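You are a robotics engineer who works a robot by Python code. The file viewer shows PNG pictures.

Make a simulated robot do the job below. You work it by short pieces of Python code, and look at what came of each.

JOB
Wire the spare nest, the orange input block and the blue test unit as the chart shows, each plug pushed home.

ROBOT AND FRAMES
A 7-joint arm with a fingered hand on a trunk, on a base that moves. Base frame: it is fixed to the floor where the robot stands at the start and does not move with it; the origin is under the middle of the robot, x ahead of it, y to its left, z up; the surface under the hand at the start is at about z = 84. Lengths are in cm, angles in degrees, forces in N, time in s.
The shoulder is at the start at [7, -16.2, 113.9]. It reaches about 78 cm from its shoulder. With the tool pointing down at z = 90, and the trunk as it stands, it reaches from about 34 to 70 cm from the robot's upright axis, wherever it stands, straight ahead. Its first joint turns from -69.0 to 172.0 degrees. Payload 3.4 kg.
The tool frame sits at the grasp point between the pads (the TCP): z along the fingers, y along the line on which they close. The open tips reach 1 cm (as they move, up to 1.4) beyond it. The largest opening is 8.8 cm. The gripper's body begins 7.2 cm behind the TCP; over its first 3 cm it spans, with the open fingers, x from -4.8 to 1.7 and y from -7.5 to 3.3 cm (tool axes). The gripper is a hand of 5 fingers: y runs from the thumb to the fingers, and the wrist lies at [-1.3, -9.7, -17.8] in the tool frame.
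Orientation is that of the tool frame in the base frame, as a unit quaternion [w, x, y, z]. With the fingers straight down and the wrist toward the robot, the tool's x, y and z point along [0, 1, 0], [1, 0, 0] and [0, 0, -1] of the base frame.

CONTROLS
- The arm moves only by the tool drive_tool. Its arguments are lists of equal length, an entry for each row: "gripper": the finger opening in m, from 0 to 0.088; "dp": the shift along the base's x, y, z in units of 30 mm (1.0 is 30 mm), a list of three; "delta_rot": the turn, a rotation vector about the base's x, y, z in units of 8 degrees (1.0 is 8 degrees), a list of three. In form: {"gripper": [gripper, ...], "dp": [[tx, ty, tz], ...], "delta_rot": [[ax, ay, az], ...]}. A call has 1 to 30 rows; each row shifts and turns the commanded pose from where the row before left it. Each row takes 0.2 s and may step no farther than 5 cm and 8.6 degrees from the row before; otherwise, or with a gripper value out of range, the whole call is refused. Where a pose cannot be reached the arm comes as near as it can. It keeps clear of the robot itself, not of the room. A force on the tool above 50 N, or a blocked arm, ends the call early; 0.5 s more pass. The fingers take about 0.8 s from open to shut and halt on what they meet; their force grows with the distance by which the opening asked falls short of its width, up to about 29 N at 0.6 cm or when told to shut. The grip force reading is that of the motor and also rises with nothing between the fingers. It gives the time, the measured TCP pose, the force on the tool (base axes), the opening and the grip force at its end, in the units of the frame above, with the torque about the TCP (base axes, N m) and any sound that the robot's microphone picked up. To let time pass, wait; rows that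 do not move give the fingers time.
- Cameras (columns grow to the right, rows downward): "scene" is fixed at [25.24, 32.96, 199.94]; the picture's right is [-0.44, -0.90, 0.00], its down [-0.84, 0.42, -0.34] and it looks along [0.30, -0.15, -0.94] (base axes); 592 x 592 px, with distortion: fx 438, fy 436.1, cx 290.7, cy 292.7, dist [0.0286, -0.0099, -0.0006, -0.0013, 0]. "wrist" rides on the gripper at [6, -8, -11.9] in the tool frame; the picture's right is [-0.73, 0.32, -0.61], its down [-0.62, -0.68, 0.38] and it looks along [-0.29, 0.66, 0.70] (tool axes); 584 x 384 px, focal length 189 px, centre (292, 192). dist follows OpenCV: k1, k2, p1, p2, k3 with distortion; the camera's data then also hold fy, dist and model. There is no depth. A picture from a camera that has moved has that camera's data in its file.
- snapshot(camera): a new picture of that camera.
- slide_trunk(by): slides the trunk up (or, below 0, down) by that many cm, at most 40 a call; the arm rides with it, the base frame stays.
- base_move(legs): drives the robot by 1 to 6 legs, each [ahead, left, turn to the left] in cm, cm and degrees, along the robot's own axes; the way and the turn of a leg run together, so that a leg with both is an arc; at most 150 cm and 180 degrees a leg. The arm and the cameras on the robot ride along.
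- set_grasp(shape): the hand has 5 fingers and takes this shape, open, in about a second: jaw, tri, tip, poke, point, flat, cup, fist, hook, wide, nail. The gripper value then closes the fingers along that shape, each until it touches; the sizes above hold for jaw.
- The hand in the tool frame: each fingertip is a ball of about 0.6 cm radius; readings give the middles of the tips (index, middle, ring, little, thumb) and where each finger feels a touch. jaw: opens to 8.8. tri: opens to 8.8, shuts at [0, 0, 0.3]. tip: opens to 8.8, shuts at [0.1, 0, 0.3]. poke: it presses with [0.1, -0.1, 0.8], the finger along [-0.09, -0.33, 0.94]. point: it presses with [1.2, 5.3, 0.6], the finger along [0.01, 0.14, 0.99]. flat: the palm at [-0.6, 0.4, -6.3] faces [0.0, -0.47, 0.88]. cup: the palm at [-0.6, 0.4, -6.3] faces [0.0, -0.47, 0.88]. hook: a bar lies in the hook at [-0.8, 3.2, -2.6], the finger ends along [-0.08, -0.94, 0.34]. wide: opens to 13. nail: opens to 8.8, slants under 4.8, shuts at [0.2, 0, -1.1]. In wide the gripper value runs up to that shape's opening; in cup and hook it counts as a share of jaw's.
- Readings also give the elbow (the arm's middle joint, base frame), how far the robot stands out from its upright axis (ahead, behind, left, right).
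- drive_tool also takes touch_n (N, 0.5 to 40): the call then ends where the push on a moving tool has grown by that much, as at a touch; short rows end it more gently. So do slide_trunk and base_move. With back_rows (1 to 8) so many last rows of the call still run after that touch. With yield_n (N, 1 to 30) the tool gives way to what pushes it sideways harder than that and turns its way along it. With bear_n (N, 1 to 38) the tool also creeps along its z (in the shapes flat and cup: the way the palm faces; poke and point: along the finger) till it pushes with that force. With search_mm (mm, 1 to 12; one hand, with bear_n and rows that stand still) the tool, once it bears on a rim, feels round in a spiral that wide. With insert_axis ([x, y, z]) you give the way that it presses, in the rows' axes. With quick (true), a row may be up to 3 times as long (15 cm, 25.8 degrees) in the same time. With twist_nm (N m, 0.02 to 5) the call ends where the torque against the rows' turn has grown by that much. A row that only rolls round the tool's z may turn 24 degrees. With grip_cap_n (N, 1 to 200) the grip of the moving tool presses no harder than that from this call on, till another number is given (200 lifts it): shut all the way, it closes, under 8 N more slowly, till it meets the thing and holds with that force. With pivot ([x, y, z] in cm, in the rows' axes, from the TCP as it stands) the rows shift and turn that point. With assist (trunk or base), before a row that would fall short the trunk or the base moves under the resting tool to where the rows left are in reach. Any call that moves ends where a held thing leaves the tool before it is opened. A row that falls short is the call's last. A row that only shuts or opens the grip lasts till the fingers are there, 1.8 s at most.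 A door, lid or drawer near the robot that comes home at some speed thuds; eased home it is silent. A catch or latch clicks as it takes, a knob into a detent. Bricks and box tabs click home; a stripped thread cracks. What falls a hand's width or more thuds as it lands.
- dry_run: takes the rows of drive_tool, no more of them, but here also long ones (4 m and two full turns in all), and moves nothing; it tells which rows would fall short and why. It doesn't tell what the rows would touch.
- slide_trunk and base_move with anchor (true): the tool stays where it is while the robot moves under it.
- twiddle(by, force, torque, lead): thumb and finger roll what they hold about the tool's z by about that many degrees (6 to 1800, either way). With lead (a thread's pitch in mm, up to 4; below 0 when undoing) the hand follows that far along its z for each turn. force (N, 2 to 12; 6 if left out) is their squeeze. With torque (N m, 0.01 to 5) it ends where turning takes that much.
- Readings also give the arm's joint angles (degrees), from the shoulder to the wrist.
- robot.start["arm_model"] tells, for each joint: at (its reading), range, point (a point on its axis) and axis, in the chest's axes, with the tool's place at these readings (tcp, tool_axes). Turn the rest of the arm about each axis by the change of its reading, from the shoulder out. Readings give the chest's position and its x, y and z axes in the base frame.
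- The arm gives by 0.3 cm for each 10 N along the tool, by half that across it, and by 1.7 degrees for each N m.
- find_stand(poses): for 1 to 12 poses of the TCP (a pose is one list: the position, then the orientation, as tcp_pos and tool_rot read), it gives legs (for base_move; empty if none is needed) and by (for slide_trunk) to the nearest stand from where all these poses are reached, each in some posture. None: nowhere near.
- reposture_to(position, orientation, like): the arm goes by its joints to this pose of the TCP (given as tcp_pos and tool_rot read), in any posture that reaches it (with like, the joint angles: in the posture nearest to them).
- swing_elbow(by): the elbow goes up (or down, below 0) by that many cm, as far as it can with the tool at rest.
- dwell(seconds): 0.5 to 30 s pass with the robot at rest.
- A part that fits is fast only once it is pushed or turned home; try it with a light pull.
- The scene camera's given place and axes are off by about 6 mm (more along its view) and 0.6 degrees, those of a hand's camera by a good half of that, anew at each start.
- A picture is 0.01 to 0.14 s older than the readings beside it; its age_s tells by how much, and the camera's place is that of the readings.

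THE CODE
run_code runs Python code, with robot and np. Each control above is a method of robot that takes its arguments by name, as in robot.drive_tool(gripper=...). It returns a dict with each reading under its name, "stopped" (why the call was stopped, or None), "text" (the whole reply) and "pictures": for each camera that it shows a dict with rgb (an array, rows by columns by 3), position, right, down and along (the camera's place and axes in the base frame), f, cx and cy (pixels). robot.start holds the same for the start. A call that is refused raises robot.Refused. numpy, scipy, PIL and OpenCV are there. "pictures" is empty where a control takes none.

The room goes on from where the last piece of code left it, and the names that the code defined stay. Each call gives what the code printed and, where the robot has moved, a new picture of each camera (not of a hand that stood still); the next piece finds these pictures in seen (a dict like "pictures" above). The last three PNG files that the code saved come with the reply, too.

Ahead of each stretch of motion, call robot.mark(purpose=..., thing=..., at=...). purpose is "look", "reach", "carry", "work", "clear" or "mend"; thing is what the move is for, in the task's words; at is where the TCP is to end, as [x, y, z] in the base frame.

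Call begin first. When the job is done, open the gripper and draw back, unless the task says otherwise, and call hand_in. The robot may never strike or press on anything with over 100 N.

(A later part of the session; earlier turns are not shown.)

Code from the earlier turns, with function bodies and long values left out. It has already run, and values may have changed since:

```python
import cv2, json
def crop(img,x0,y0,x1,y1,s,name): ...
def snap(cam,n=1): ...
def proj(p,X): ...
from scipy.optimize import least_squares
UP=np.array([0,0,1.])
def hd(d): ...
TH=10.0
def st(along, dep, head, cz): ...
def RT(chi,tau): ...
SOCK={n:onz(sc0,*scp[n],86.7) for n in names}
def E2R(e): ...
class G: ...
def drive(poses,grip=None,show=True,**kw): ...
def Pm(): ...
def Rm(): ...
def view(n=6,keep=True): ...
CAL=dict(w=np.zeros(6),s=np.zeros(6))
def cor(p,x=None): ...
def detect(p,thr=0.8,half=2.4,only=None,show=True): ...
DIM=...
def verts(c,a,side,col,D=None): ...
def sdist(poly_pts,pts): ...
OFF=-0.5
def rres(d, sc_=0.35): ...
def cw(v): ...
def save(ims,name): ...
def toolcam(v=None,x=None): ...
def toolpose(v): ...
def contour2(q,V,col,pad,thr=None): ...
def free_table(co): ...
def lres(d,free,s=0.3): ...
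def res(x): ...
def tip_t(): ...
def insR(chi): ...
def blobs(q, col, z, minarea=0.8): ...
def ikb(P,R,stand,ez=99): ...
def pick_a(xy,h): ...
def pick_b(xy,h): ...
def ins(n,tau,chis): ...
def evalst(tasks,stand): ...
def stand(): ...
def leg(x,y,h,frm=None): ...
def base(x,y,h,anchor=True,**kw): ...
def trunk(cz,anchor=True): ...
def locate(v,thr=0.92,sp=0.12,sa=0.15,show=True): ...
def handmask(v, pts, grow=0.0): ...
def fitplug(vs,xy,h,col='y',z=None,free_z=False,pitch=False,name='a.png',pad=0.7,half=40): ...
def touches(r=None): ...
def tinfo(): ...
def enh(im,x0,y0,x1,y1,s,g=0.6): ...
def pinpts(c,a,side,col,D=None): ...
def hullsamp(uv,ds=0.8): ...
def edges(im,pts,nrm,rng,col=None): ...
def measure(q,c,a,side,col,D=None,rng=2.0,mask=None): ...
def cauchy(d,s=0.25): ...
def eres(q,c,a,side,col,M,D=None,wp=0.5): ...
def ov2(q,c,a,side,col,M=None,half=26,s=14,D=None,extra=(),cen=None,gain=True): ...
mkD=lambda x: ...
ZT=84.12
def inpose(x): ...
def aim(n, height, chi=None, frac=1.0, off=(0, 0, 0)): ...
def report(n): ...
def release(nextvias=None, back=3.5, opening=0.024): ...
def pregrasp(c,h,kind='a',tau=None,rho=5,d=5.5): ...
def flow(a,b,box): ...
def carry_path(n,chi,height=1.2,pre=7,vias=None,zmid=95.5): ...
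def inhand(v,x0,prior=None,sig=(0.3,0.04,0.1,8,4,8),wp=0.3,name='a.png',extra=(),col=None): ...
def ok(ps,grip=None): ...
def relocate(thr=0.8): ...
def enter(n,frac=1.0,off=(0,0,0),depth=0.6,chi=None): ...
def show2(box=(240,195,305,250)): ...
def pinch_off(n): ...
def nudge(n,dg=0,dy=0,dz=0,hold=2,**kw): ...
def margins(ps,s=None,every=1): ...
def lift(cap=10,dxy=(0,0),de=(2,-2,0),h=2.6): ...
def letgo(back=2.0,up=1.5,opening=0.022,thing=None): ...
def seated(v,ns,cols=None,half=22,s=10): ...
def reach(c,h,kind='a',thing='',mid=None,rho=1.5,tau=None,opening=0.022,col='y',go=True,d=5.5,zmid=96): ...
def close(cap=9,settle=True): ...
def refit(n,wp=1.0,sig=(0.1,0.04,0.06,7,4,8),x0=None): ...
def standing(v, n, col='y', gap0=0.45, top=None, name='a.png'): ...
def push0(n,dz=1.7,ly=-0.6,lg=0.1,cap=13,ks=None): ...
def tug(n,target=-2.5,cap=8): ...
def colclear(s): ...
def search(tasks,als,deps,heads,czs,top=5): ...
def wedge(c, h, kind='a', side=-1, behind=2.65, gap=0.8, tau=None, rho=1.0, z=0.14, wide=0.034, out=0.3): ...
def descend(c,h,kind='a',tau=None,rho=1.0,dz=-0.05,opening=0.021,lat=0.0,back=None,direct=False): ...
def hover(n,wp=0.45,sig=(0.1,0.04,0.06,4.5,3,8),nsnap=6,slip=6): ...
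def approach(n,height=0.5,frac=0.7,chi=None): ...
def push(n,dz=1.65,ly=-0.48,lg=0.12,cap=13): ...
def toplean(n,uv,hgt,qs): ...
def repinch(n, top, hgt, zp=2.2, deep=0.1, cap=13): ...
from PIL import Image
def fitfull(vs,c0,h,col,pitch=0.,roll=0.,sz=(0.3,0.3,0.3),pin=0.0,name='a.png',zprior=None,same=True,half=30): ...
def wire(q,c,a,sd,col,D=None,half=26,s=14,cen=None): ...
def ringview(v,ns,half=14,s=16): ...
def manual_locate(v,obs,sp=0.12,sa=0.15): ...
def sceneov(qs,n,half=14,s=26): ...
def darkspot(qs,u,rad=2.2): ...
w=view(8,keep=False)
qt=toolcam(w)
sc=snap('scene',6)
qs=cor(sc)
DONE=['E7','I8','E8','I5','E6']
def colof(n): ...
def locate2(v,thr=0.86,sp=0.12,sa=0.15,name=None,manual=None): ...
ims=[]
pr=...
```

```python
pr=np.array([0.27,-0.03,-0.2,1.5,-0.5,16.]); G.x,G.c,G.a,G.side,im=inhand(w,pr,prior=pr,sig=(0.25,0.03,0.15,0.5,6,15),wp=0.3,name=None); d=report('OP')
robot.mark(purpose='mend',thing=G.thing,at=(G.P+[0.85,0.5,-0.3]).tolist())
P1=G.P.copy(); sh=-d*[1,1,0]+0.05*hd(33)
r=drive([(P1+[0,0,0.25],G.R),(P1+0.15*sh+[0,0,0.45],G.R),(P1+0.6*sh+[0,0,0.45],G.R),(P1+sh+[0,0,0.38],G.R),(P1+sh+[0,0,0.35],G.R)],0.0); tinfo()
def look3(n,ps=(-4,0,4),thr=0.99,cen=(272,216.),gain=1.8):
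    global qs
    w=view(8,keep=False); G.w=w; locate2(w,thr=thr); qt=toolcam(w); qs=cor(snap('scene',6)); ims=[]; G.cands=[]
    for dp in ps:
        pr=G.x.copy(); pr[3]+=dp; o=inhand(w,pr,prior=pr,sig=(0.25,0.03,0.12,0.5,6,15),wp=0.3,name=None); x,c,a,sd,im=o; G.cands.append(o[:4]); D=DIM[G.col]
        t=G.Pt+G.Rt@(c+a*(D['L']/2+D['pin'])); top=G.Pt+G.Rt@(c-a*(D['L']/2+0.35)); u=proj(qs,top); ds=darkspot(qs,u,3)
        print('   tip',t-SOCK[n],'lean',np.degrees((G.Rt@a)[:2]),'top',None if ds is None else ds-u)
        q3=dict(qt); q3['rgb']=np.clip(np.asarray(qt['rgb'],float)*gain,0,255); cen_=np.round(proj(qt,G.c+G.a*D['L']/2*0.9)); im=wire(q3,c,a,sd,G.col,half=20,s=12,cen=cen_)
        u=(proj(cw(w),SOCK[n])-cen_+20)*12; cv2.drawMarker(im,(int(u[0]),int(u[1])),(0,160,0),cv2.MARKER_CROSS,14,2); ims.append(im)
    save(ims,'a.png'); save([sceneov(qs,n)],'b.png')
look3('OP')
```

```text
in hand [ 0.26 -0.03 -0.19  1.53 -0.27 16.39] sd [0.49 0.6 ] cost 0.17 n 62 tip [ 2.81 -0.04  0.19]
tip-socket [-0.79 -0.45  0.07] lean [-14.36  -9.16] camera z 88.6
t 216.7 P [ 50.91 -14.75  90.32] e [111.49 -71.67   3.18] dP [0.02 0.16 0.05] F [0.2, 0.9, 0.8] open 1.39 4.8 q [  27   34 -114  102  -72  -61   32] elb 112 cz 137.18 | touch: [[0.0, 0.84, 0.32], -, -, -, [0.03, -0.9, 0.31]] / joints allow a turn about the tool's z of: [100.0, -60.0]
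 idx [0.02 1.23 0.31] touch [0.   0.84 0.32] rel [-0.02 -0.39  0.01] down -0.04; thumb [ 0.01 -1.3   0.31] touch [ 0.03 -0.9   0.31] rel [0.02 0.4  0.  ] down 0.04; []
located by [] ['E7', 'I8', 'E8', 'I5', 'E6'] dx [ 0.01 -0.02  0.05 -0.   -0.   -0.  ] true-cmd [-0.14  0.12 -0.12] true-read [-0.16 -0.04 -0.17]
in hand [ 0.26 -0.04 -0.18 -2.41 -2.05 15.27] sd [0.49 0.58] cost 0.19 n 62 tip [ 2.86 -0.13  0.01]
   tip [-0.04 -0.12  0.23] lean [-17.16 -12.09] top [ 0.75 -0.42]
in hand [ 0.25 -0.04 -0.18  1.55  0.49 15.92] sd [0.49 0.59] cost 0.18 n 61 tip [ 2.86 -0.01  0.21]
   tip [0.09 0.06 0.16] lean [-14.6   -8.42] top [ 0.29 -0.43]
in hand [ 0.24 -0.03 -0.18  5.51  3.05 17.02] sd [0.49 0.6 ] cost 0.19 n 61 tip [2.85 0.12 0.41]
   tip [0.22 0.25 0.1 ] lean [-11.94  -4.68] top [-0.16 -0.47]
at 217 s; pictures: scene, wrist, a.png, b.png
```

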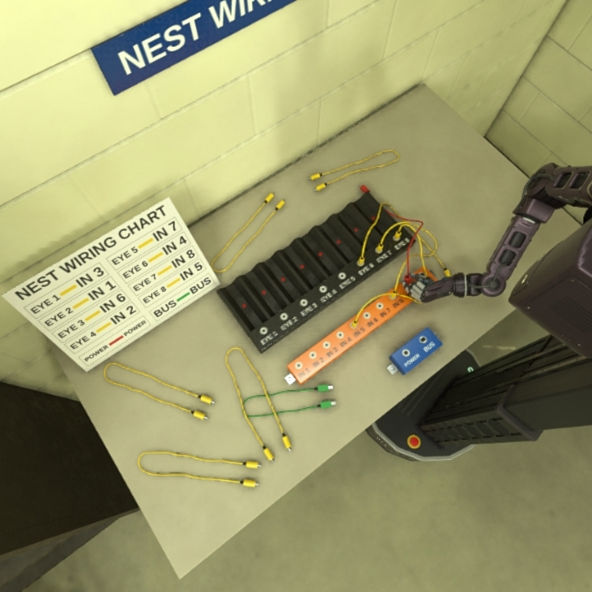

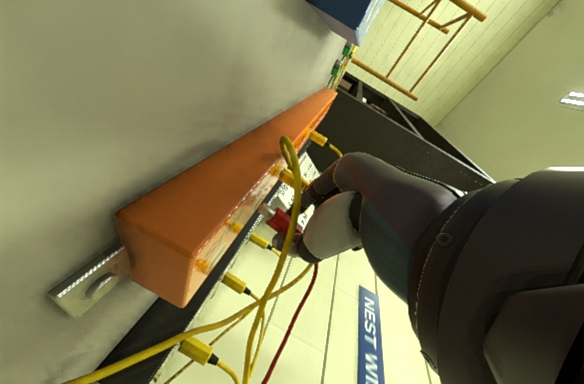

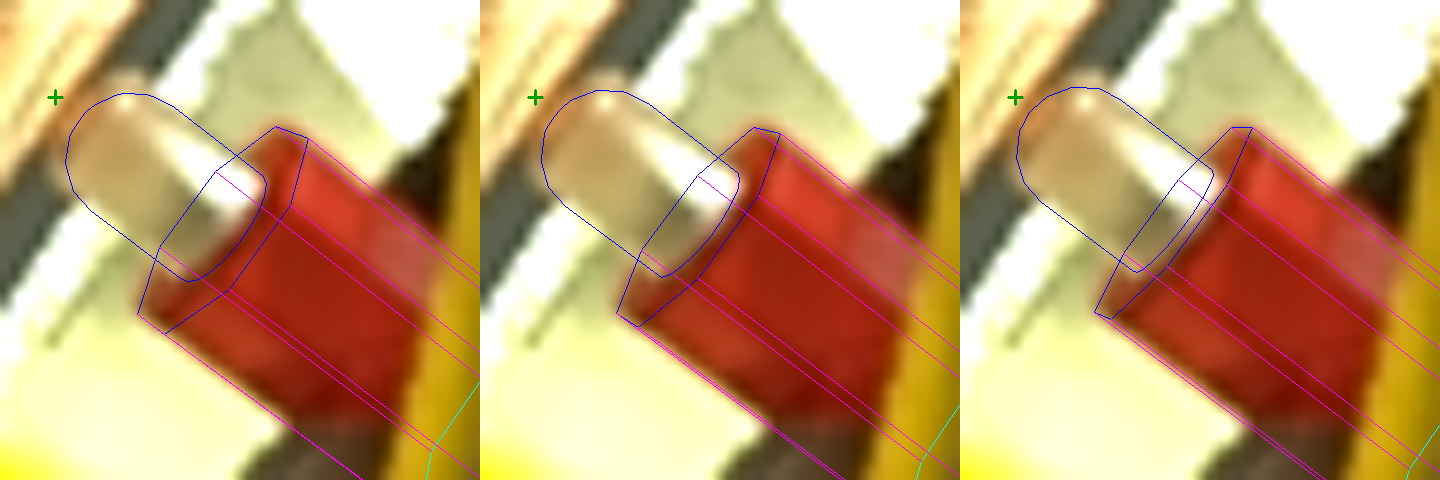

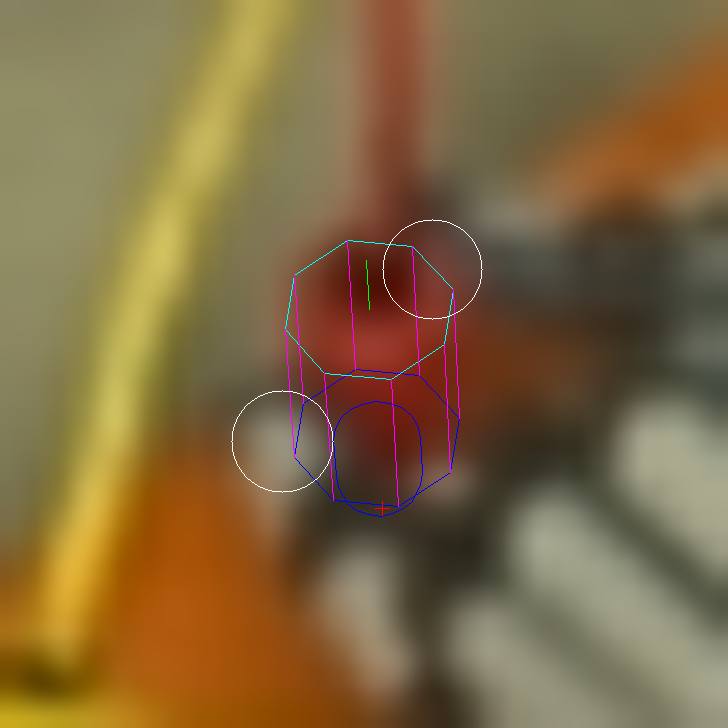

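```python
G.x,G.c,G.a,G.side=G.cands[1]; G.bias=G.Pt-Pm()
robot.mark(purpose='work',thing=G.thing,at=(SOCK['OP']+[0,0,1.5]).tolist())
P1=G.P.copy(); u_=hd(213)
r=drive([(P1-[0,0,z]+l*u_,G.R) for z,l in((0.1,0),(0.2,0),(0.3,0.02),(0.38,0.05),(0.46,0.1),(0.53,0.17),(0.58,0.25))],0.0,touch_n=2.0); tinfo()
look3('OP',ps=(0,4,8))
```

```text
t 218.3 P [ 50.81 -14.83  89.96] e [111.49 -71.67   3.18] dP [0.13 0.22 0.27] F [0.0, 0.2, 1.4] open 1.39 4.6 q [  26   33 -114  100  -73  -61   33] elb 112 cz 137.18 | touch: [[-0.04, 0.94, 0.28], -, -, -, [-0.15, -0.87, 0.33]] / joints allow a turn about the tool's z of: [90.0, -70.0]
 idx [0.02 1.23 0.31] touch [-0.04  0.94  0.28] rel [-0.06 -0.29 -0.03] down -0.08; thumb [ 0.01 -1.3   0.31] touch [-0.15 -0.87  0.33] rel [-0.16  0.43  0.02] down -0.12; []
located by [] ['E7', 'I8', 'E8', 'I5', 'E6'] dx [ 0.02 -0.04  0.04  0.01  0.   -0.  ] true-cmd [-0.12  0.14  0.02] true-read [-0.24 -0.07 -0.25]
in hand [ 0.19 -0.03 -0.22  1.57 -0.6  16.59] sd [0.5 0.7] cost 0.24 n 59 tip [ 2.8  -0.06  0.16]
   tip [-0.1  -0.11 -0.21] lean [-14.15  -9.39] top [-0.09 -0.51]
in hand [ 0.67 -0.03 -0.27  5.59  0.46 16.26] sd [0.49 0.6 ] cost 0.34 n 79 tip [ 3.29 -0.    0.36]
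   tip [-0.08 -0.07 -0.74] lean [-10.9   -7.03] top [-0.56 -1.59]
in hand [ 0.67 -0.03 -0.26  9.53  2.93 17.65] sd [0.49 0.59] cost 0.30 n 79 tip [3.27 0.14 0.6 ]
   tip [ 0.08  0.15 -0.81] lean [-8.19 -3.34] top [-0.82 -1.65]
at 218 s; pictures: scene, wrist, a.png, b.png
```

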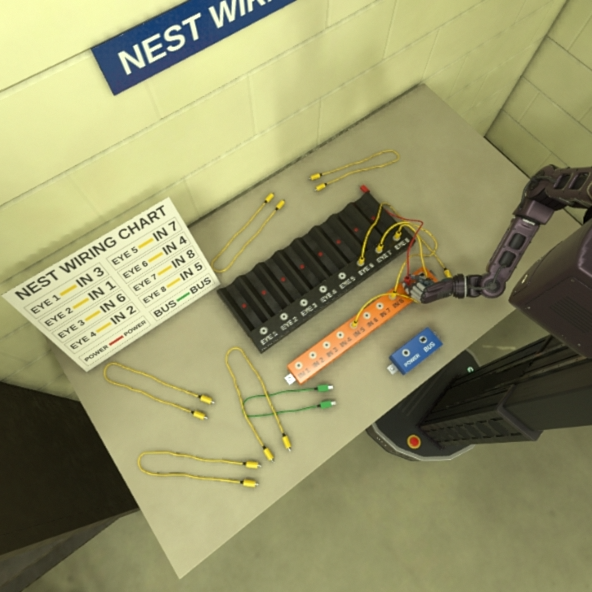

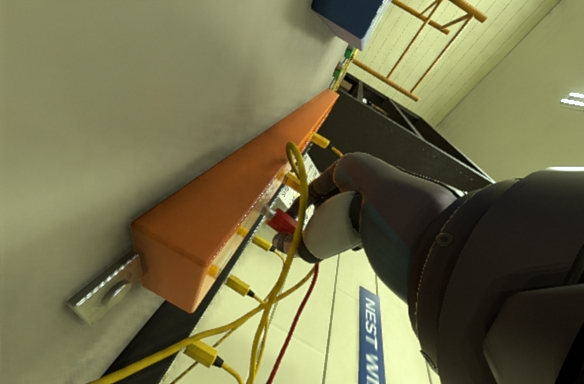

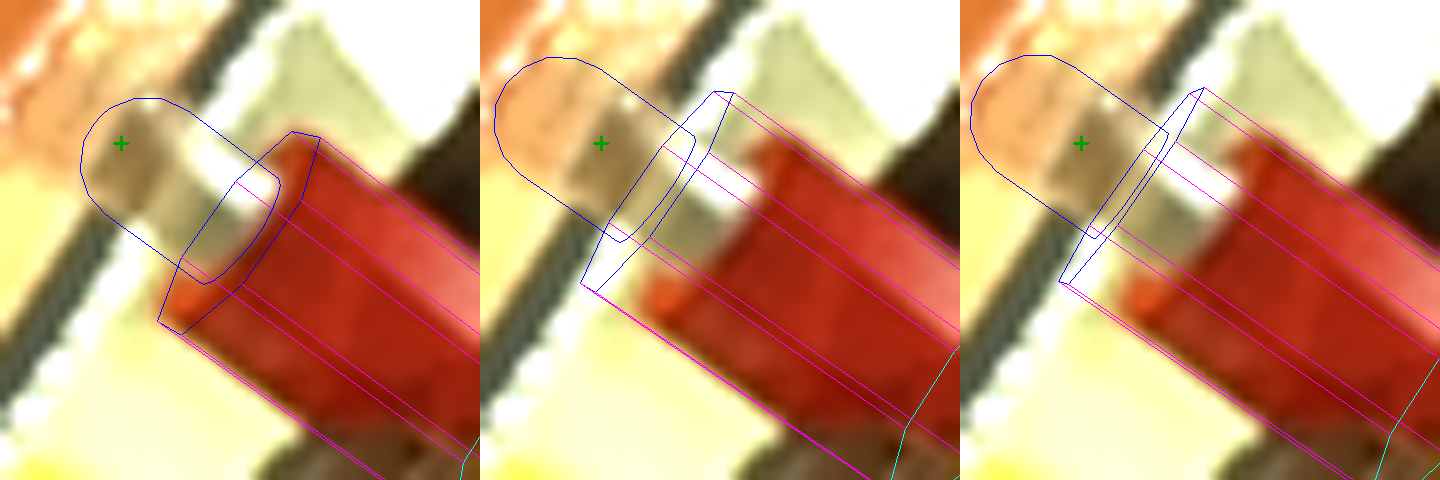

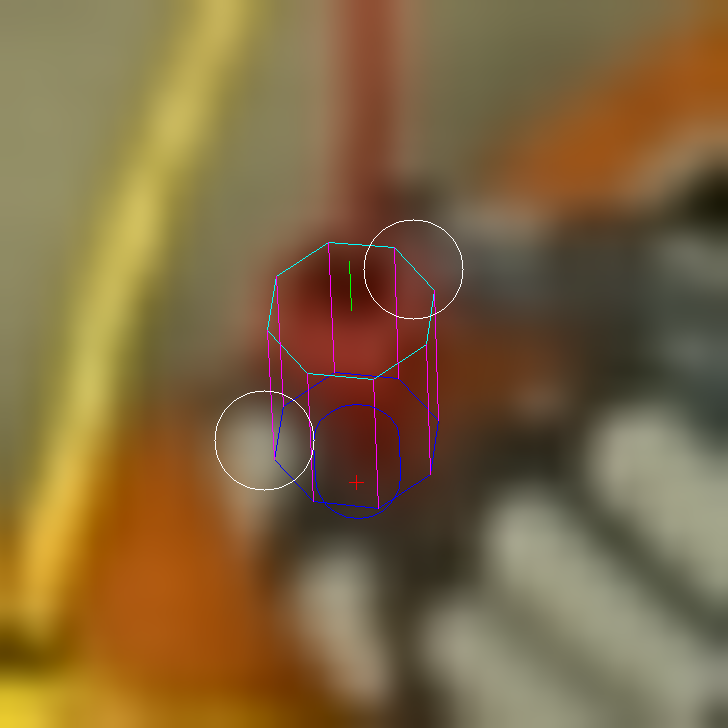

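```python
G.x,G.c,G.a,G.side=G.cands[0]; G.bias=G.Pt-Pm(); d=pinch_off('OP')
cp=G.Pt+G.Rt@(G.c-G.a*G.x[0])-SOCK['OP']; print('axis at pinch',cp)
P1=G.P.copy(); sh=-cp*[1,1,0]
r=drive([(P1+sh*k-[0,0,z],G.R) for k,z in((0.12,0.02),(0.3,0.05),(0.5,0.08),(0.7,0.12),(0.88,0.16),(1,0.2),(1,0.2))],0.0); tinfo(); pinch_off('OP')
G.x=G.x+[0,0,0,14,3,0]
look3('OP',ps=(-7,0,5))
```

```text
pinch-socket: g 0.89 y 0.14 z 2.38 force g 0.1 y 0.2 z 1.4
axis at pinch [0.58 0.35 2.44]
t 219.8 P [ 50.03 -15.16  89.63] e [111.45 -71.79   3.04] dP [-0.07  0.24  0.14] F [0.8, 1.4, 4.0] open 1.29 9.4 q [  26   33 -115  100  -74  -62   33] elb 112 cz 137.18 | touch: [[0.16, 0.92, 0.27], -, -, -, [-0.12, -0.83, 0.18]] / joints allow a turn about the tool's z of: [90.0, -70.0]
 idx [0.09 1.34 0.33] touch [0.16 0.92 0.27] rel [ 0.07 -0.42 -0.06] down 0.03; thumb [-0.07 -1.12  0.2 ] touch [-0.12 -0.83  0.18] rel [-0.05  0.29 -0.02] down -0.04; []
pinch-socket: g -0.00 y 0.26 z 2.06 force g 1.3 y 1.0 z 4.0
located by [] ['E7', 'I8', 'E8', 'I5', 'E6'] dx [ 0.03 -0.04  0.03  0.03  0.02 -0.  ] true-cmd [-0.12  0.25 -0.09] true-read [-0.05  0.02 -0.23]
in hand [ 0.08 -0.05 -0.11  8.66 -5.83 10.04] sd [0.5  0.67] cost 0.28 n 55 tip [ 2.65 -0.17  0.55]
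   tip [-0.26 -0.29 -0.49] lean [ -5.7  -11.63] top [ 1.12 -0.45]
in hand [ 0.1  -0.05 -0.06 15.63 -1.2  20.15] sd [0.5  0.66] cost 0.26 n 56 tip [2.62 0.04 0.94]
   tip [ 0.01  0.04 -0.59] lean [-0.99 -4.85] top [ 0.4  -0.43]
in hand [ 0.11 -0.05 -0.05 20.56  2.15 21.56] sd [0.49 0.62] cost 0.24 n 57 tip [2.55 0.2  1.17]
   tip [ 0.18  0.28 -0.61] lean [2.37 0.07] top [-0.19 -0.5 ]
at 220 s; pictures: scene, wrist, a.png, b.png
```

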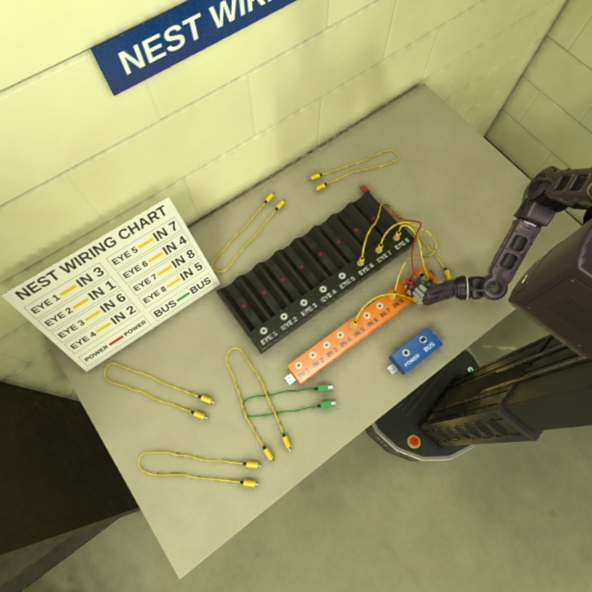

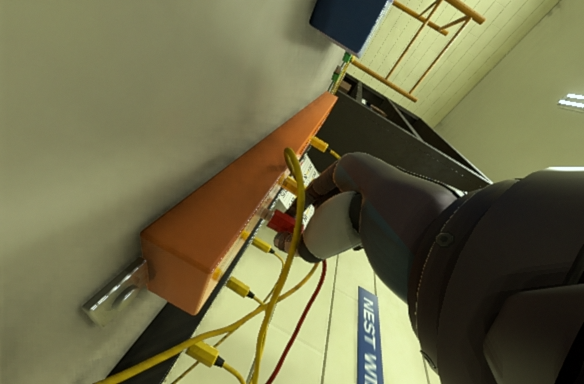

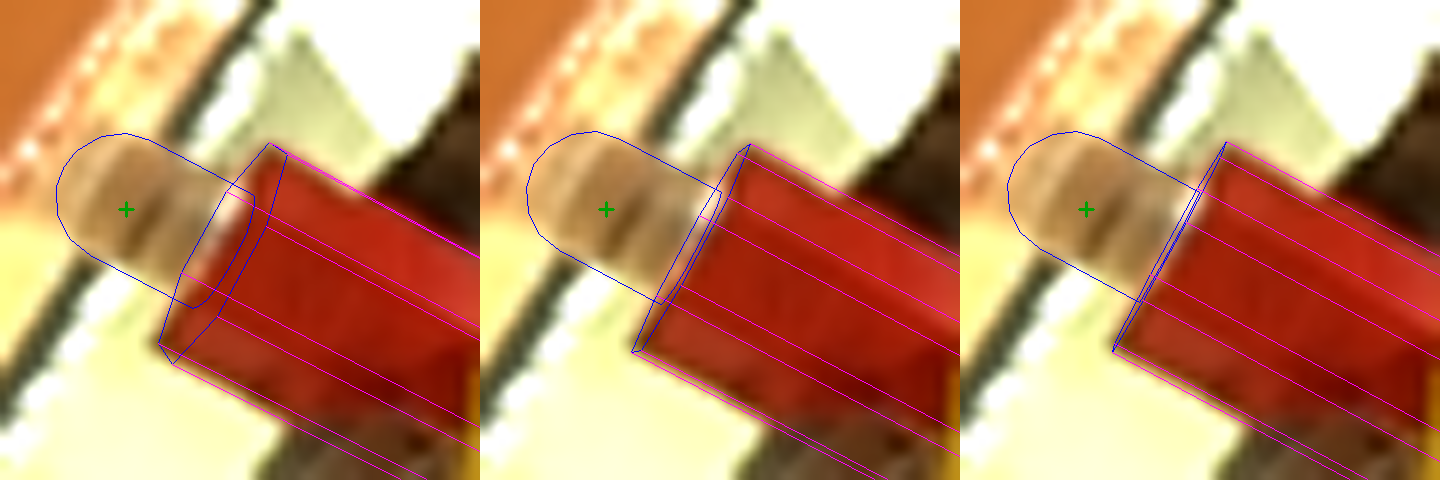

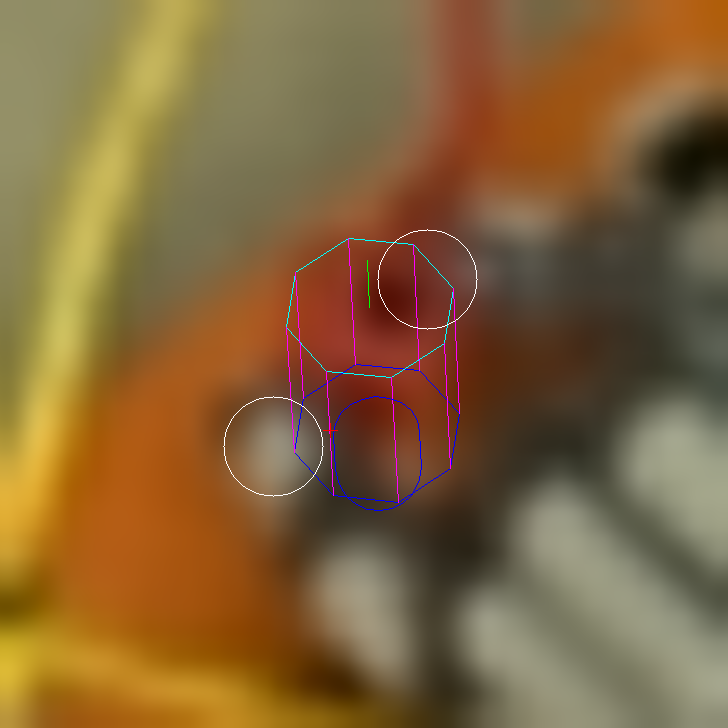

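```python
r=push0('OP',dz=1.3,ly=-0.55,lg=0.0,cap=13,ks=[(0.05,0.25),(0.2,0.42),(0.45,0.58),(0.7,0.72),(0.88,0.85),(1,0.95),(1,1),(1,1)]); print(G.snap)
show2((235,185,305,250))
```

```text
t 221.5 P [ 50.04 -15.4   88.57] e [111.65 -71.84   2.76] dP [-0.26  0.51  0.38] F [-0.9, 4.8, 8.8] open 1.23 13.1 q [  25   33 -115   97  -76  -62   37] elb 112 cz 137.04 | touch: [[-0.02, 1.16, 0.41], -, -, -, [-0.21, -0.75, 0.22]] / joints allow a turn about the tool's z of: [90.0, -70.0] / heard: snap
 idx [0.03 1.35 0.4 ] touch [-0.02  1.16  0.41] rel [-0.05 -0.19  0.01] down -0.05; thumb [-0.32 -1.1   0.18] touch [-0.21 -0.75  0.22] rel [0.11 0.35 0.04] down 0.13; []
pinch-socket: g -0.01 y 0.06 z 1.14 force g 0.9 y 4.8 z 8.8
True
at 222 s; pictures: scene, wrist, b.png
```

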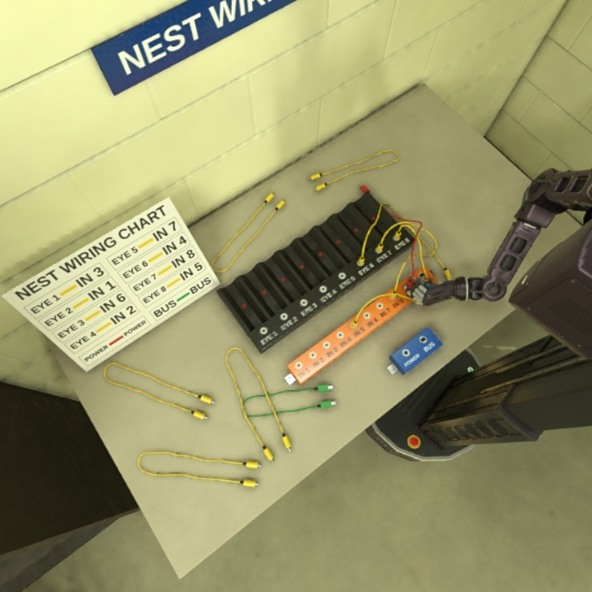

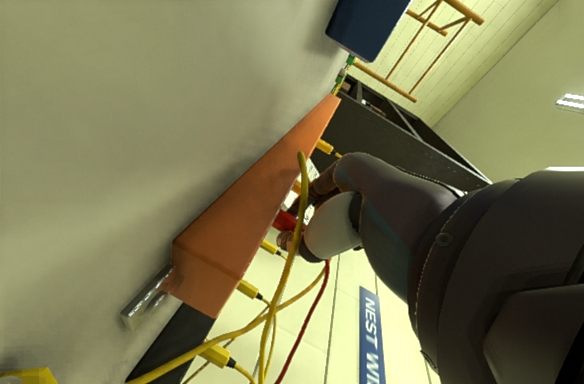

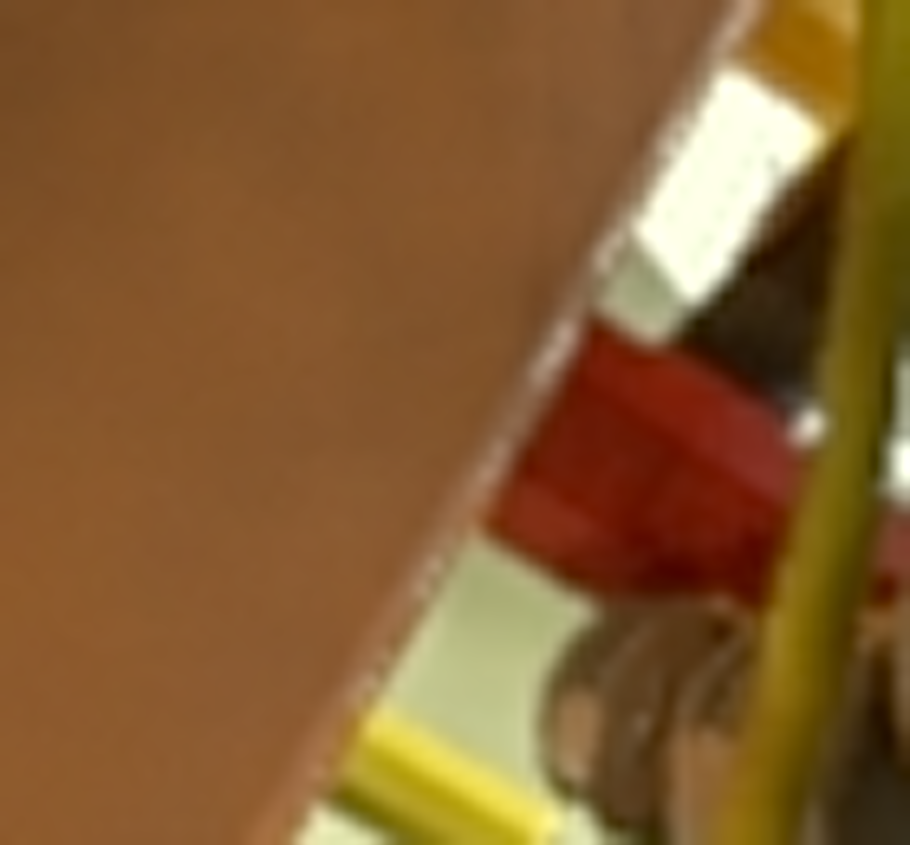

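```python
tug('OP',target=-6.5); DONE.append('OP')
r=letgo(back=1.6,up=3.0,opening=0.026)
w=view(4,keep=False); locate2(w); save(seated(w,['OP','I8']),'a.png')
sc=snap('scene',10); qs=cor(sc); crop(sc['rgb'],330,170,480,320,7,'b.png')
```

```text
t 222.6 P [ 50.17 -15.34  89.22] e [111.52 -71.48   3.3 ] dP [ 0.03  0.16 -0.06] F [-0.3, 0.6, -7.5] open 1.22 8.5 q [  25   34 -114   99  -74  -61   34] elb 112 cz 137.14 | mean force: [-0.55, 0.8, -7.26] / touch: [[0.18, 0.98, 0.44], -, -, -, [0.2, -0.75, 0.17]] / joints allow a turn about the tool's z of: [90.0, -70.0]
pinch-socket: g 0.06 y -0.03 z 1.53 force g -0.2 y 0.9 z -7.3
t 225.6 P [ 48.64 -15.9   92.87] e [111.42 -71.65   3.27] dP [-0.08  0.13  0.08] F [-0.9, 0.1, -0.3] open 2.79 0.0 q [  25   37 -114  110  -72  -63   26] elb 113 cz 137.15 | joints allow a turn about the tool's z of: [100.0, -60.0]
located by [] ['E7', 'I8', 'E8', 'I5', 'E6', 'OP'] dx [ 0.02 -0.03  0.03  0.01  0.01 -0.  ] true-cmd [-0.23  0.1   0.09] true-read [-0.15 -0.03  0.  ]
at 226 s; pictures: scene, wrist, a.png, b.png
```

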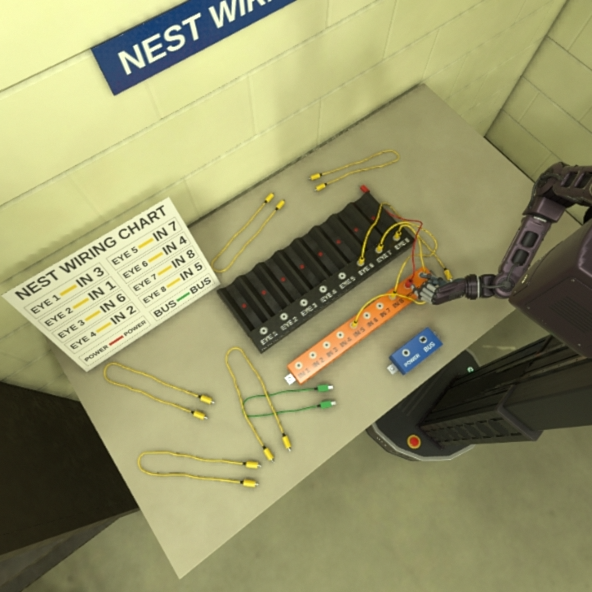

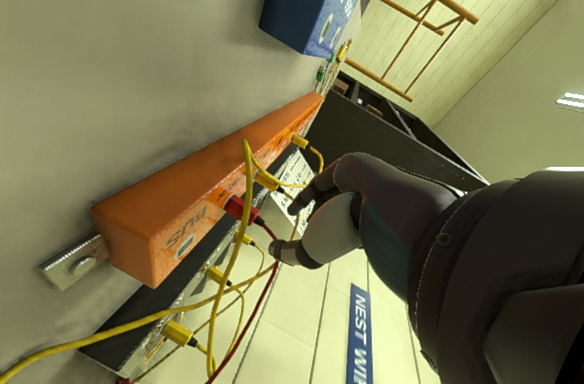

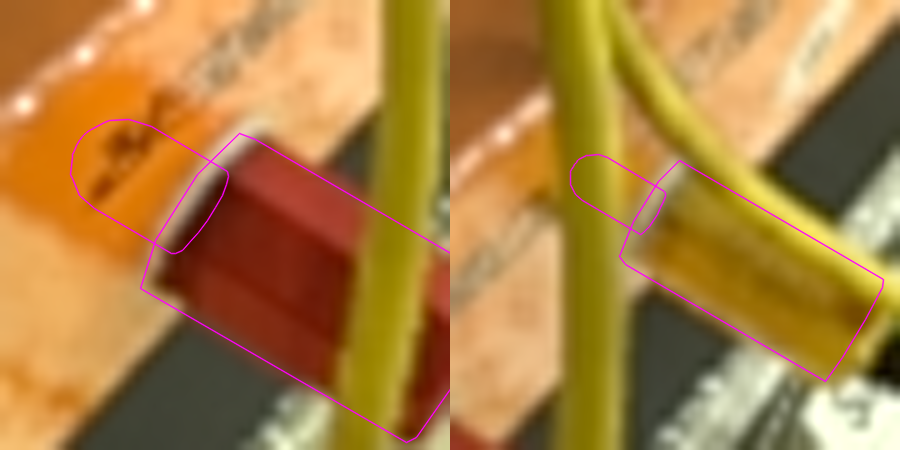

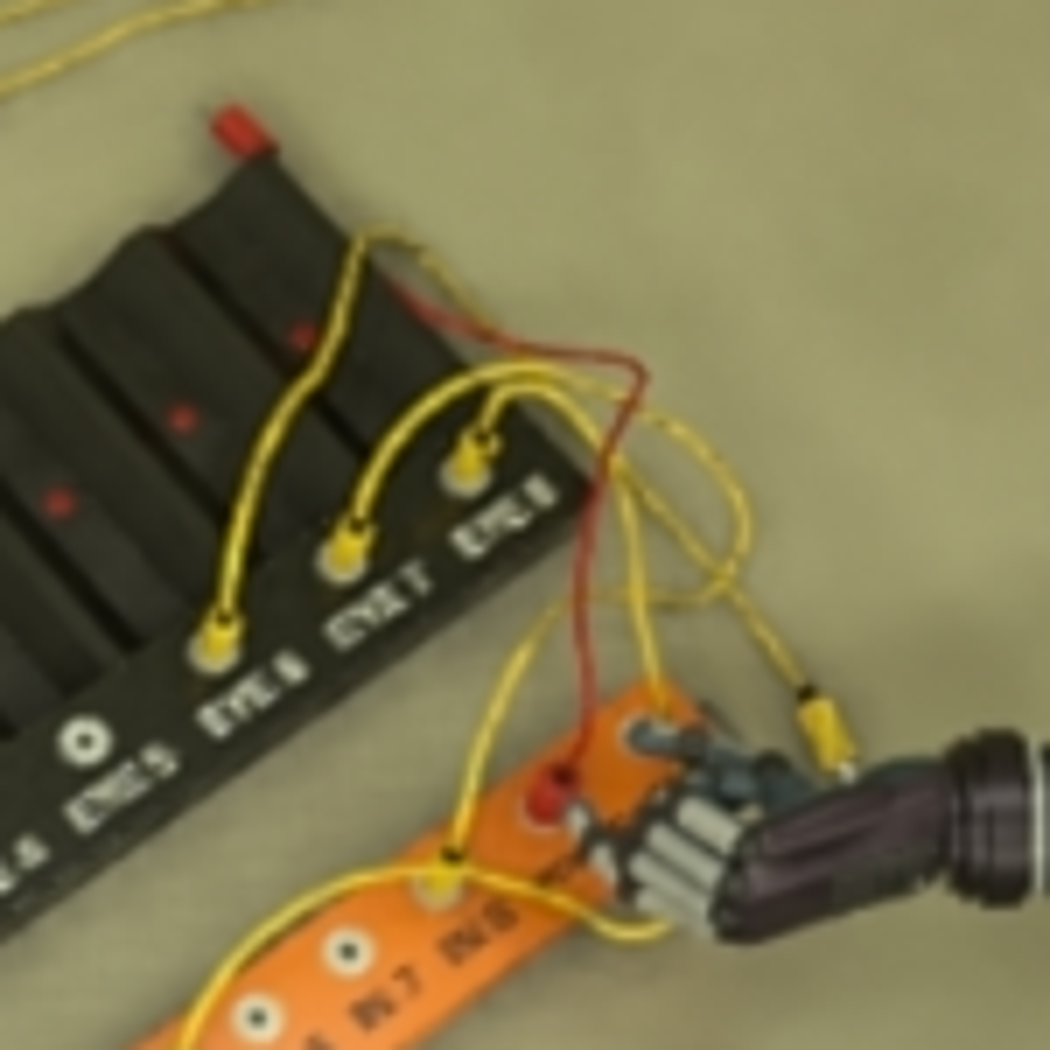

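```python
t6={'L6':pick_a([48.5,-28.3],168),'I4':ins('I4',-56,[105,115,125]),'now':[(G.P+[0,0,3],G.R)]}
search(t6,range(-36,12,4),[-2,2,6,10,14,18],range(10,80,10),[125,131,137],top=8)
print()
t5={'L5a':pick_a([90.5,-9.4],95),'L5b':pick_a([94.6,-9.6],89),'E5':ins('E5',-56,[105,115,125]),'I7':ins('I7',-56,[105,115,125])}
search(t5,range(-36,12,4),[-4,-2,2,6],range(10,80,10),[119,125,131],top=8)
```

```text
[ 33. -36.  18.  50. 137.] [ 12.  -38.6  50.  137. ] {'L6': 34, 'I4': 33, 'now': 32}
[ 31. -36.  14.  50. 137.] [ 16.  -37.9  50.  137. ] {'L6': 39, 'I4': 32, 'now': 30}
[ 30. -32.  18.  50. 137.] [ 11.3 -34.6  50.  137. ] {'L6': 31, 'I4': 41, 'now': 30}
[ 30. -36.  18.  60. 137.] [ 12.  -38.6  60.  137. ] {'L6': 34, 'I4': 45, 'now': 30}
[ 30. -32.  18.  40. 137.] [ 11.3 -34.6  40.  137. ] {'L6': 31, 'I4': 30, 'now': 33}
[ 30. -32.  14.  40. 137.] [ 15.3 -33.9  40.  137. ] {'L6': 36, 'I4': 29, 'now': 30}
[ 29. -36.  10.  50. 137.] [ 19.9 -37.2  50.  137. ] {'L6': 44, 'I4': 31, 'now': 29}
[ 29. -24.  14.  30. 137.] [ 13.9 -26.1  30.  137. ] {'L6': 28, 'I4': 35, 'now': 28}

[ 19. -32.   2.  30. 125.] [ 27.1 -31.9  30.  125. ] {'L5a': 43, 'L5b': 28, 'E5': 35, 'I7': 19}
[ 17. -32.   6.  40. 125.] [ 23.1 -32.6  40.  125. ] {'L5a': 36, 'L5b': 16, 'E5': 34, 'I7': 18}
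[ 15. -28.   2.  30. 125.] [ 26.4 -27.9  30.  125. ] {'L5a': 46, 'L5b': 33, 'E5': 29, 'I7': 15}
[ 15. -24.  -2.  10. 125.] [ 29.6 -23.3  10.  125. ] {'L5a': 41, 'L5b': 27, 'E5': 30, 'I7': 14}
[ 15. -24.   2.  20. 125.] [ 25.7 -24.   20.  125. ] {'L5a': 37, 'L5b': 18, 'E5': 30, 'I7': 14}
[ 14. -28.   6.  40. 125.] [ 22.5 -28.6  40.  125. ] {'L5a': 39, 'L5b': 22, 'E5': 29, 'I7': 14}
[ 13. -20.  -2.  10. 125.] [ 28.9 -19.3  10.  125. ] {'L5a': 44, 'L5b': 30, 'E5': 25, 'I7': 13}
[ 12. -32.   6.  30. 119.] [ 23.1 -32.6  30.  119. ] {'L5a': 39, 'L5b': 21, 'E5': 32, 'I7': 12}
at 226 s; pictures: none, as the robot has not moved
```

```python
s=stand(); print(s)
allt=dict(t6); allt.update(t5); allt['rB']=[(np.array([84,-21,85.2]),RT(10-90,35))]; allt['BP']=ins('BP',-60,range(80,170,10))
for s2 in [(s[0],s[1],30,137),(s[0],s[1],36,137),(s[0],s[1],42,137),st(-30,6,38,137),st(-30,6,38,131),st(-30,6,38,125),st(-32,5,35,131),st(-32,4,35,125)]:
    print(np.round(s2,1),np.round(colclear(s2),1),{k:int(v) for k,v in evalst(allt,s2).items()})
```

```text
(22.53, -24.98, np.float64(20.99596343729897), 137.15)
[ 22.5 -25.   30.  137. ] [ 7.4 13.9] {'L6': 39, 'I4': 32, 'now': 25, 'L5a': -20, 'L5b': -31, 'E5': 53, 'I7': 42, 'rB': 10, 'BP': 42}
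[ 22.5 -25.   36.  137. ] [ 5.9 13.9] {'L6': 37, 'I4': 36, 'now': 24, 'L5a': -15, 'L5b': -26, 'E5': 52, 'I7': 40, 'rB': 11, 'BP': 41}
[ 22.5 -25.   42.  137. ] [ 4.3 13.9] {'L6': 38, 'I4': 40, 'now': 24, 'L5a': -11, 'L5b': -21, 'E5': 49, 'I7': 38, 'rB': 13, 'BP': 40}
[ 22.8 -30.6  38.  137. ] [6.1 8.8] {'L6': 43, 'I4': 28, 'now': 27, 'L5a': -19, 'L5b': -29, 'E5': 51, 'I7': 43, 'rB': 10, 'BP': 43}
[ 22.8 -30.6  38.  131. ] [6.1 8.8] {'L6': 39, 'I4': 32, 'now': 12, 'L5a': 0, 'L5b': -12, 'E5': 44, 'I7': 32, 'rB': 8, 'BP': 33}
[ 22.8 -30.6  38.  125. ] [6.1 8.8] {'L6': 26, 'I4': 24, 'now': 0, 'L5a': 35, 'L5b': 15, 'E5': 33, 'I7': 16, 'rB': 5, 'BP': 16}
[ 24.1 -32.4  35.  131. ] [5.9 6.6] {'L6': 37, 'I4': -90, 'now': 15, 'L5a': -1, 'L5b': -12, 'E5': 48, 'I7': 33, 'rB': 7, 'BP': 35}
[ 25.1 -32.2  35.  125. ] [4.9 6.3] {'L6': 23, 'I4': -90, 'now': 2, 'L5a': 40, 'L5b': 23, 'E5': 35, 'I7': 19, 'rB': 3, 'BP': 20}
at 226 s; pictures: none, as the robot has not moved
```

```python
G.col='y'; G.thing='second yellow plug of the EYE 6 lead'
o=reach(np.array([48.5,-28.3,84.76]),168,'a',G.thing,mid=lambda P0,e0,Pp,ep:[(P0+[-0.5,-2,4.5],e0+(ep-e0)*0.18),(np.array([50,-25,97.5]),e0+(ep-e0)*0.62)],rho=1.0,d=5.5)
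if o: c,h=o
```

```text
[31. 15.  7.  4.  5. 11. 24. 43. 37.]
17 rows: every row is in reach
t 229.6 P [ 52.54 -28.99  89.1 ] e [78.22 41.    0.97] dP [ 0.06  0.05 -0.  ] F [0.0, -0.5, -0.4] open 1.9 0.2 q [  43   56 -101   88  143  -36  -66] elb 122 cz 137.3 | joints allow a turn about the tool's z of: [30.0, -50.0]
located by 1 rms 0.01 dx [ 0.05  0.09  0.01 -0.05  0.03  0.  ] true-cmd [-0.07  0.03  0.08] [-0.07  0.03  0.05] true-read [-0.13 -0.02  0.08]
plug [ 48.25 -28.35  84.76] heading 171.5 pitch -0.0 rms 0.32
at 230 s; pictures: scene, wrist, a.png
```

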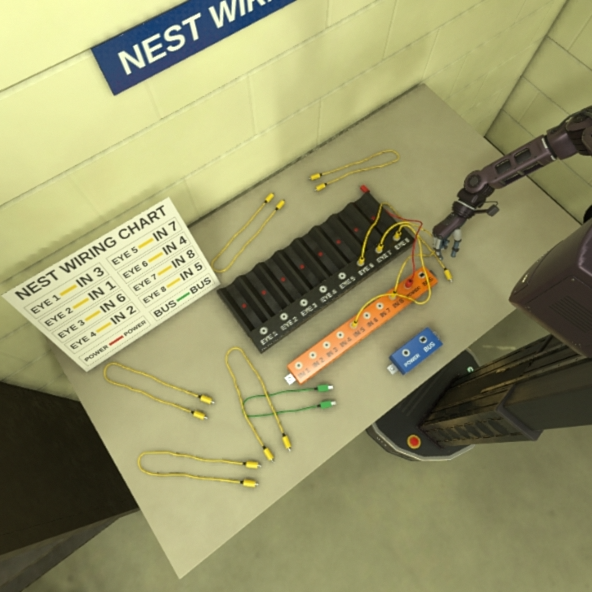

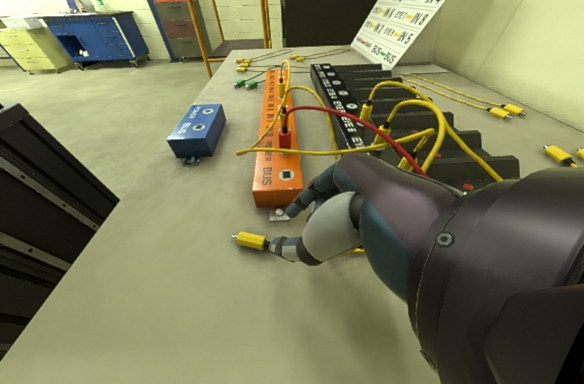

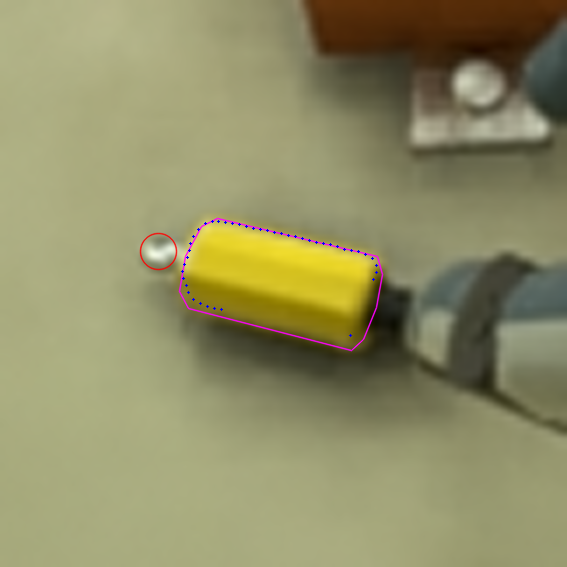

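```python
o=fitfull([cw(G.w)],c,h,'y',sz=(0.02,0.02,0.02),zprior=0.02,name='b.png'); c=o[1]*[1,1,0]+[0,0,84.76]; h=(h+o[0][3])/2
r=descend(c,h,'a',rho=1.0,dz=-0.05)
w=view(4); G.w=w; locate2(w); q2=cw(w)
def relpick(c,h,col='y'):
    o=fitfull([cw(G.w)],c,h,col,sz=(0.02,0.02,0.02),zprior=0.02,name='a.png'); c2=o[1]
    f=np.array(G.r['fingertips']); mid=G.Pt+G.Rt@((f[0]+f[4])/2); print('mid',mid,'plug rel: along %.2f y %.2f z %.2f'%((c2-mid)@hd(h),(c2-mid)@hd(G.e[0]),(c2-mid)[2])); return c2
c2=relpick(c,h)
```

```text
c [ 48.34 -28.4   84.83] h 172.5 pitch 1.3 roll 12.2 L 2.65 W 1.28 H 1.28 low 0.00 sd [0.04 0.04 0.07 1.48 2.99 3.4  0.02 0.02 0.02]
target [ 48.78 -28.43  84.9 ]
t 231.7 P [ 48.96 -28.17  84.97] e [82.23 40.88  0.82] dP [0.11 0.29 0.15] F [1.8, -0.4, 6.4] open 1.89 0.1 q [  36   50 -100   82  141  -35  -70] elb 119 cz 137.31 | touch: [[-0.38, 1.66, 0.87], -, -, -, [-0.33, -1.87, 1.05]] / joints allow a turn about the tool's z of: [40.0, -50.0]
 idx [-0.01  1.56  0.41] touch [-0.38  1.66  0.87] rel [-0.37  0.1   0.46] down 0.59; thumb [-0.07 -1.71  0.27] touch [-0.33 -1.87  1.05] rel [-0.26 -0.16  0.78] down 0.76; []
located by ['E5', 'OB', 'BP'] ['E7', 'I8', 'E8', 'I5', 'E6', 'OP'] dx [ 0.06  0.05  0.07  0.07 -0.06 -0.15] true-cmd [0.01 0.29 0.11] true-read [-0.09  0.   -0.04]
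c [ 48.37 -28.47  85.02] h 166.6 pitch -10.1 roll -13.3 L 2.65 W 1.27 H 1.28 low 0.00 sd [0.02 0.04 0.06 1.78 2.77 4.04 0.02 0.01 0.02]
mid [ 48.67 -28.22  84.65] plug rel: along 0.26 y -0.29 z 0.37
at 232 s; pictures: scene, wrist, b.png, a.png
```

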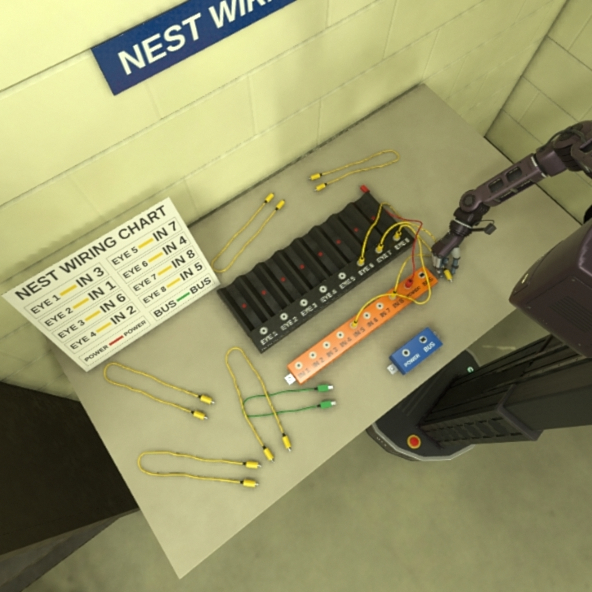

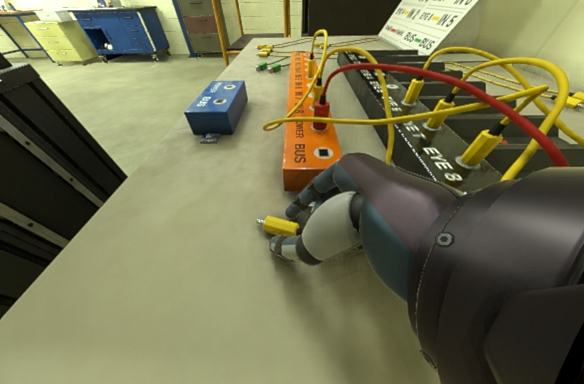

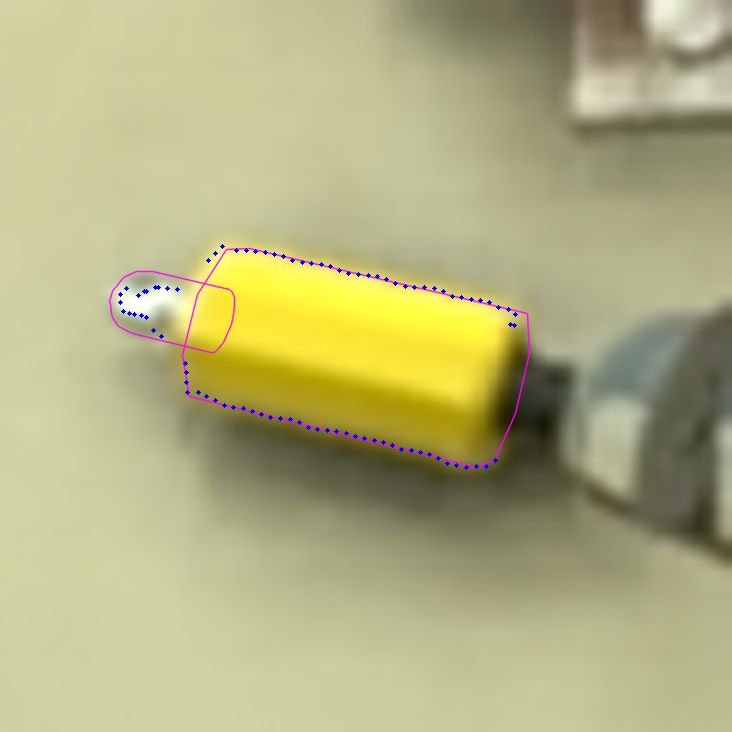

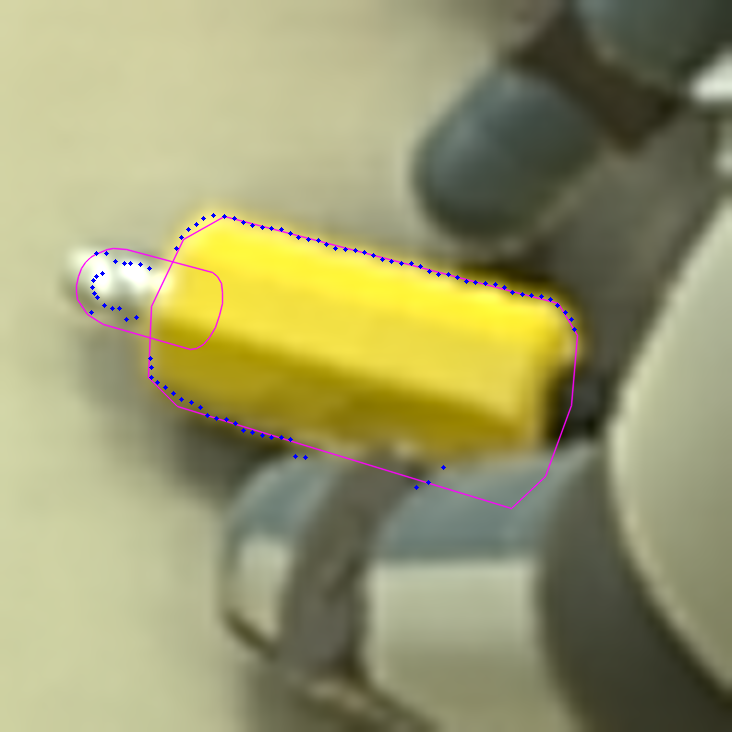

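```python
def close2(cap=9,sh=(0,0,0),auto=True):
    F=G.r['wrist_force'][2]; t=G.r.get('touch'); sh=np.array(sh,float)
    if auto and F>3: sh[2]+=(F-1.8)/35
    if auto and t is None and F<1.0: sh[2]-=np.clip(Pm()[2]-(ZT+0.83),0.06,0.25)
    P1=G.P+sh; pre=[(P1,G.R)]*(0 if np.abs(sh).max()<1e-6 else 1 if sh[2]>0 else 2)
    r=drive(pre+[(P1,G.R)],[G.grip]*len(pre)+[0.0],grip_cap_n=cap); tinfo()
    c,h,Pg,R=G.pick; R=Rm(); a=R.T@hd(h); G.a=a; pitch=np.degrees(np.arctan2(a[2],a[0]))
    G.w=view(2,keep=False); mid=(G.w['tips'][0]+G.w['tips'][4])/2; al=(R.T@(c-Pm())-mid)@a
    G.x,G.c,G.a,G.side,_=inhand(G.w,[al,0,0.0,pitch,-3,5],sig=(0.2,0.04,0.15,1.0,4,8),wp=0.0); G.x0=G.x.copy()
    return -0.25<G.x[2]<0.14 and r['finger_force']>2 and r['opening']>0.7
if close2(sh=-0.05*hd(G.e[0])):
    robot.mark(purpose='carry',thing=G.thing,at=(SOCK['I4']+[0,0,1.5]).tolist())
    print(lift(dxy=(0.3,-1.2),de=(0,-2,0),h=2.6))
```

```text
t 232.7 P [ 48.83 -28.39  85.13] e [82.2  40.76  1.06] dP [-0.02  0.12  0.18] F [0.2, -0.4, 3.3] open 0.16 6.1 q [  36   50 -100   83  141  -35  -70] elb 119 cz 137.3 | touch: [[0.0, 0.76, 0.6], -, -, -, [-0.08, -1.01, 0.63]] / joints allow a turn about the tool's z of: [40.0, -50.0]
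 idx [0.08 1.02 0.55] touch [0.   0.76 0.6 ] rel [-0.08 -0.26  0.05] down 0.09; thumb [ 0.1  -1.31  0.38] touch [-0.08 -1.01  0.63] rel [-0.18  0.3   0.25] down 0.31; []
in hand [ 0.21 -0.01 -0.06 40.8  -2.07 -0.54] sd [0.95 0.75] cost 0.16 n 61 tip [ 2.06 -0.21  2.1 ]
at 233 s; pictures: scene, wrist, a.png
```

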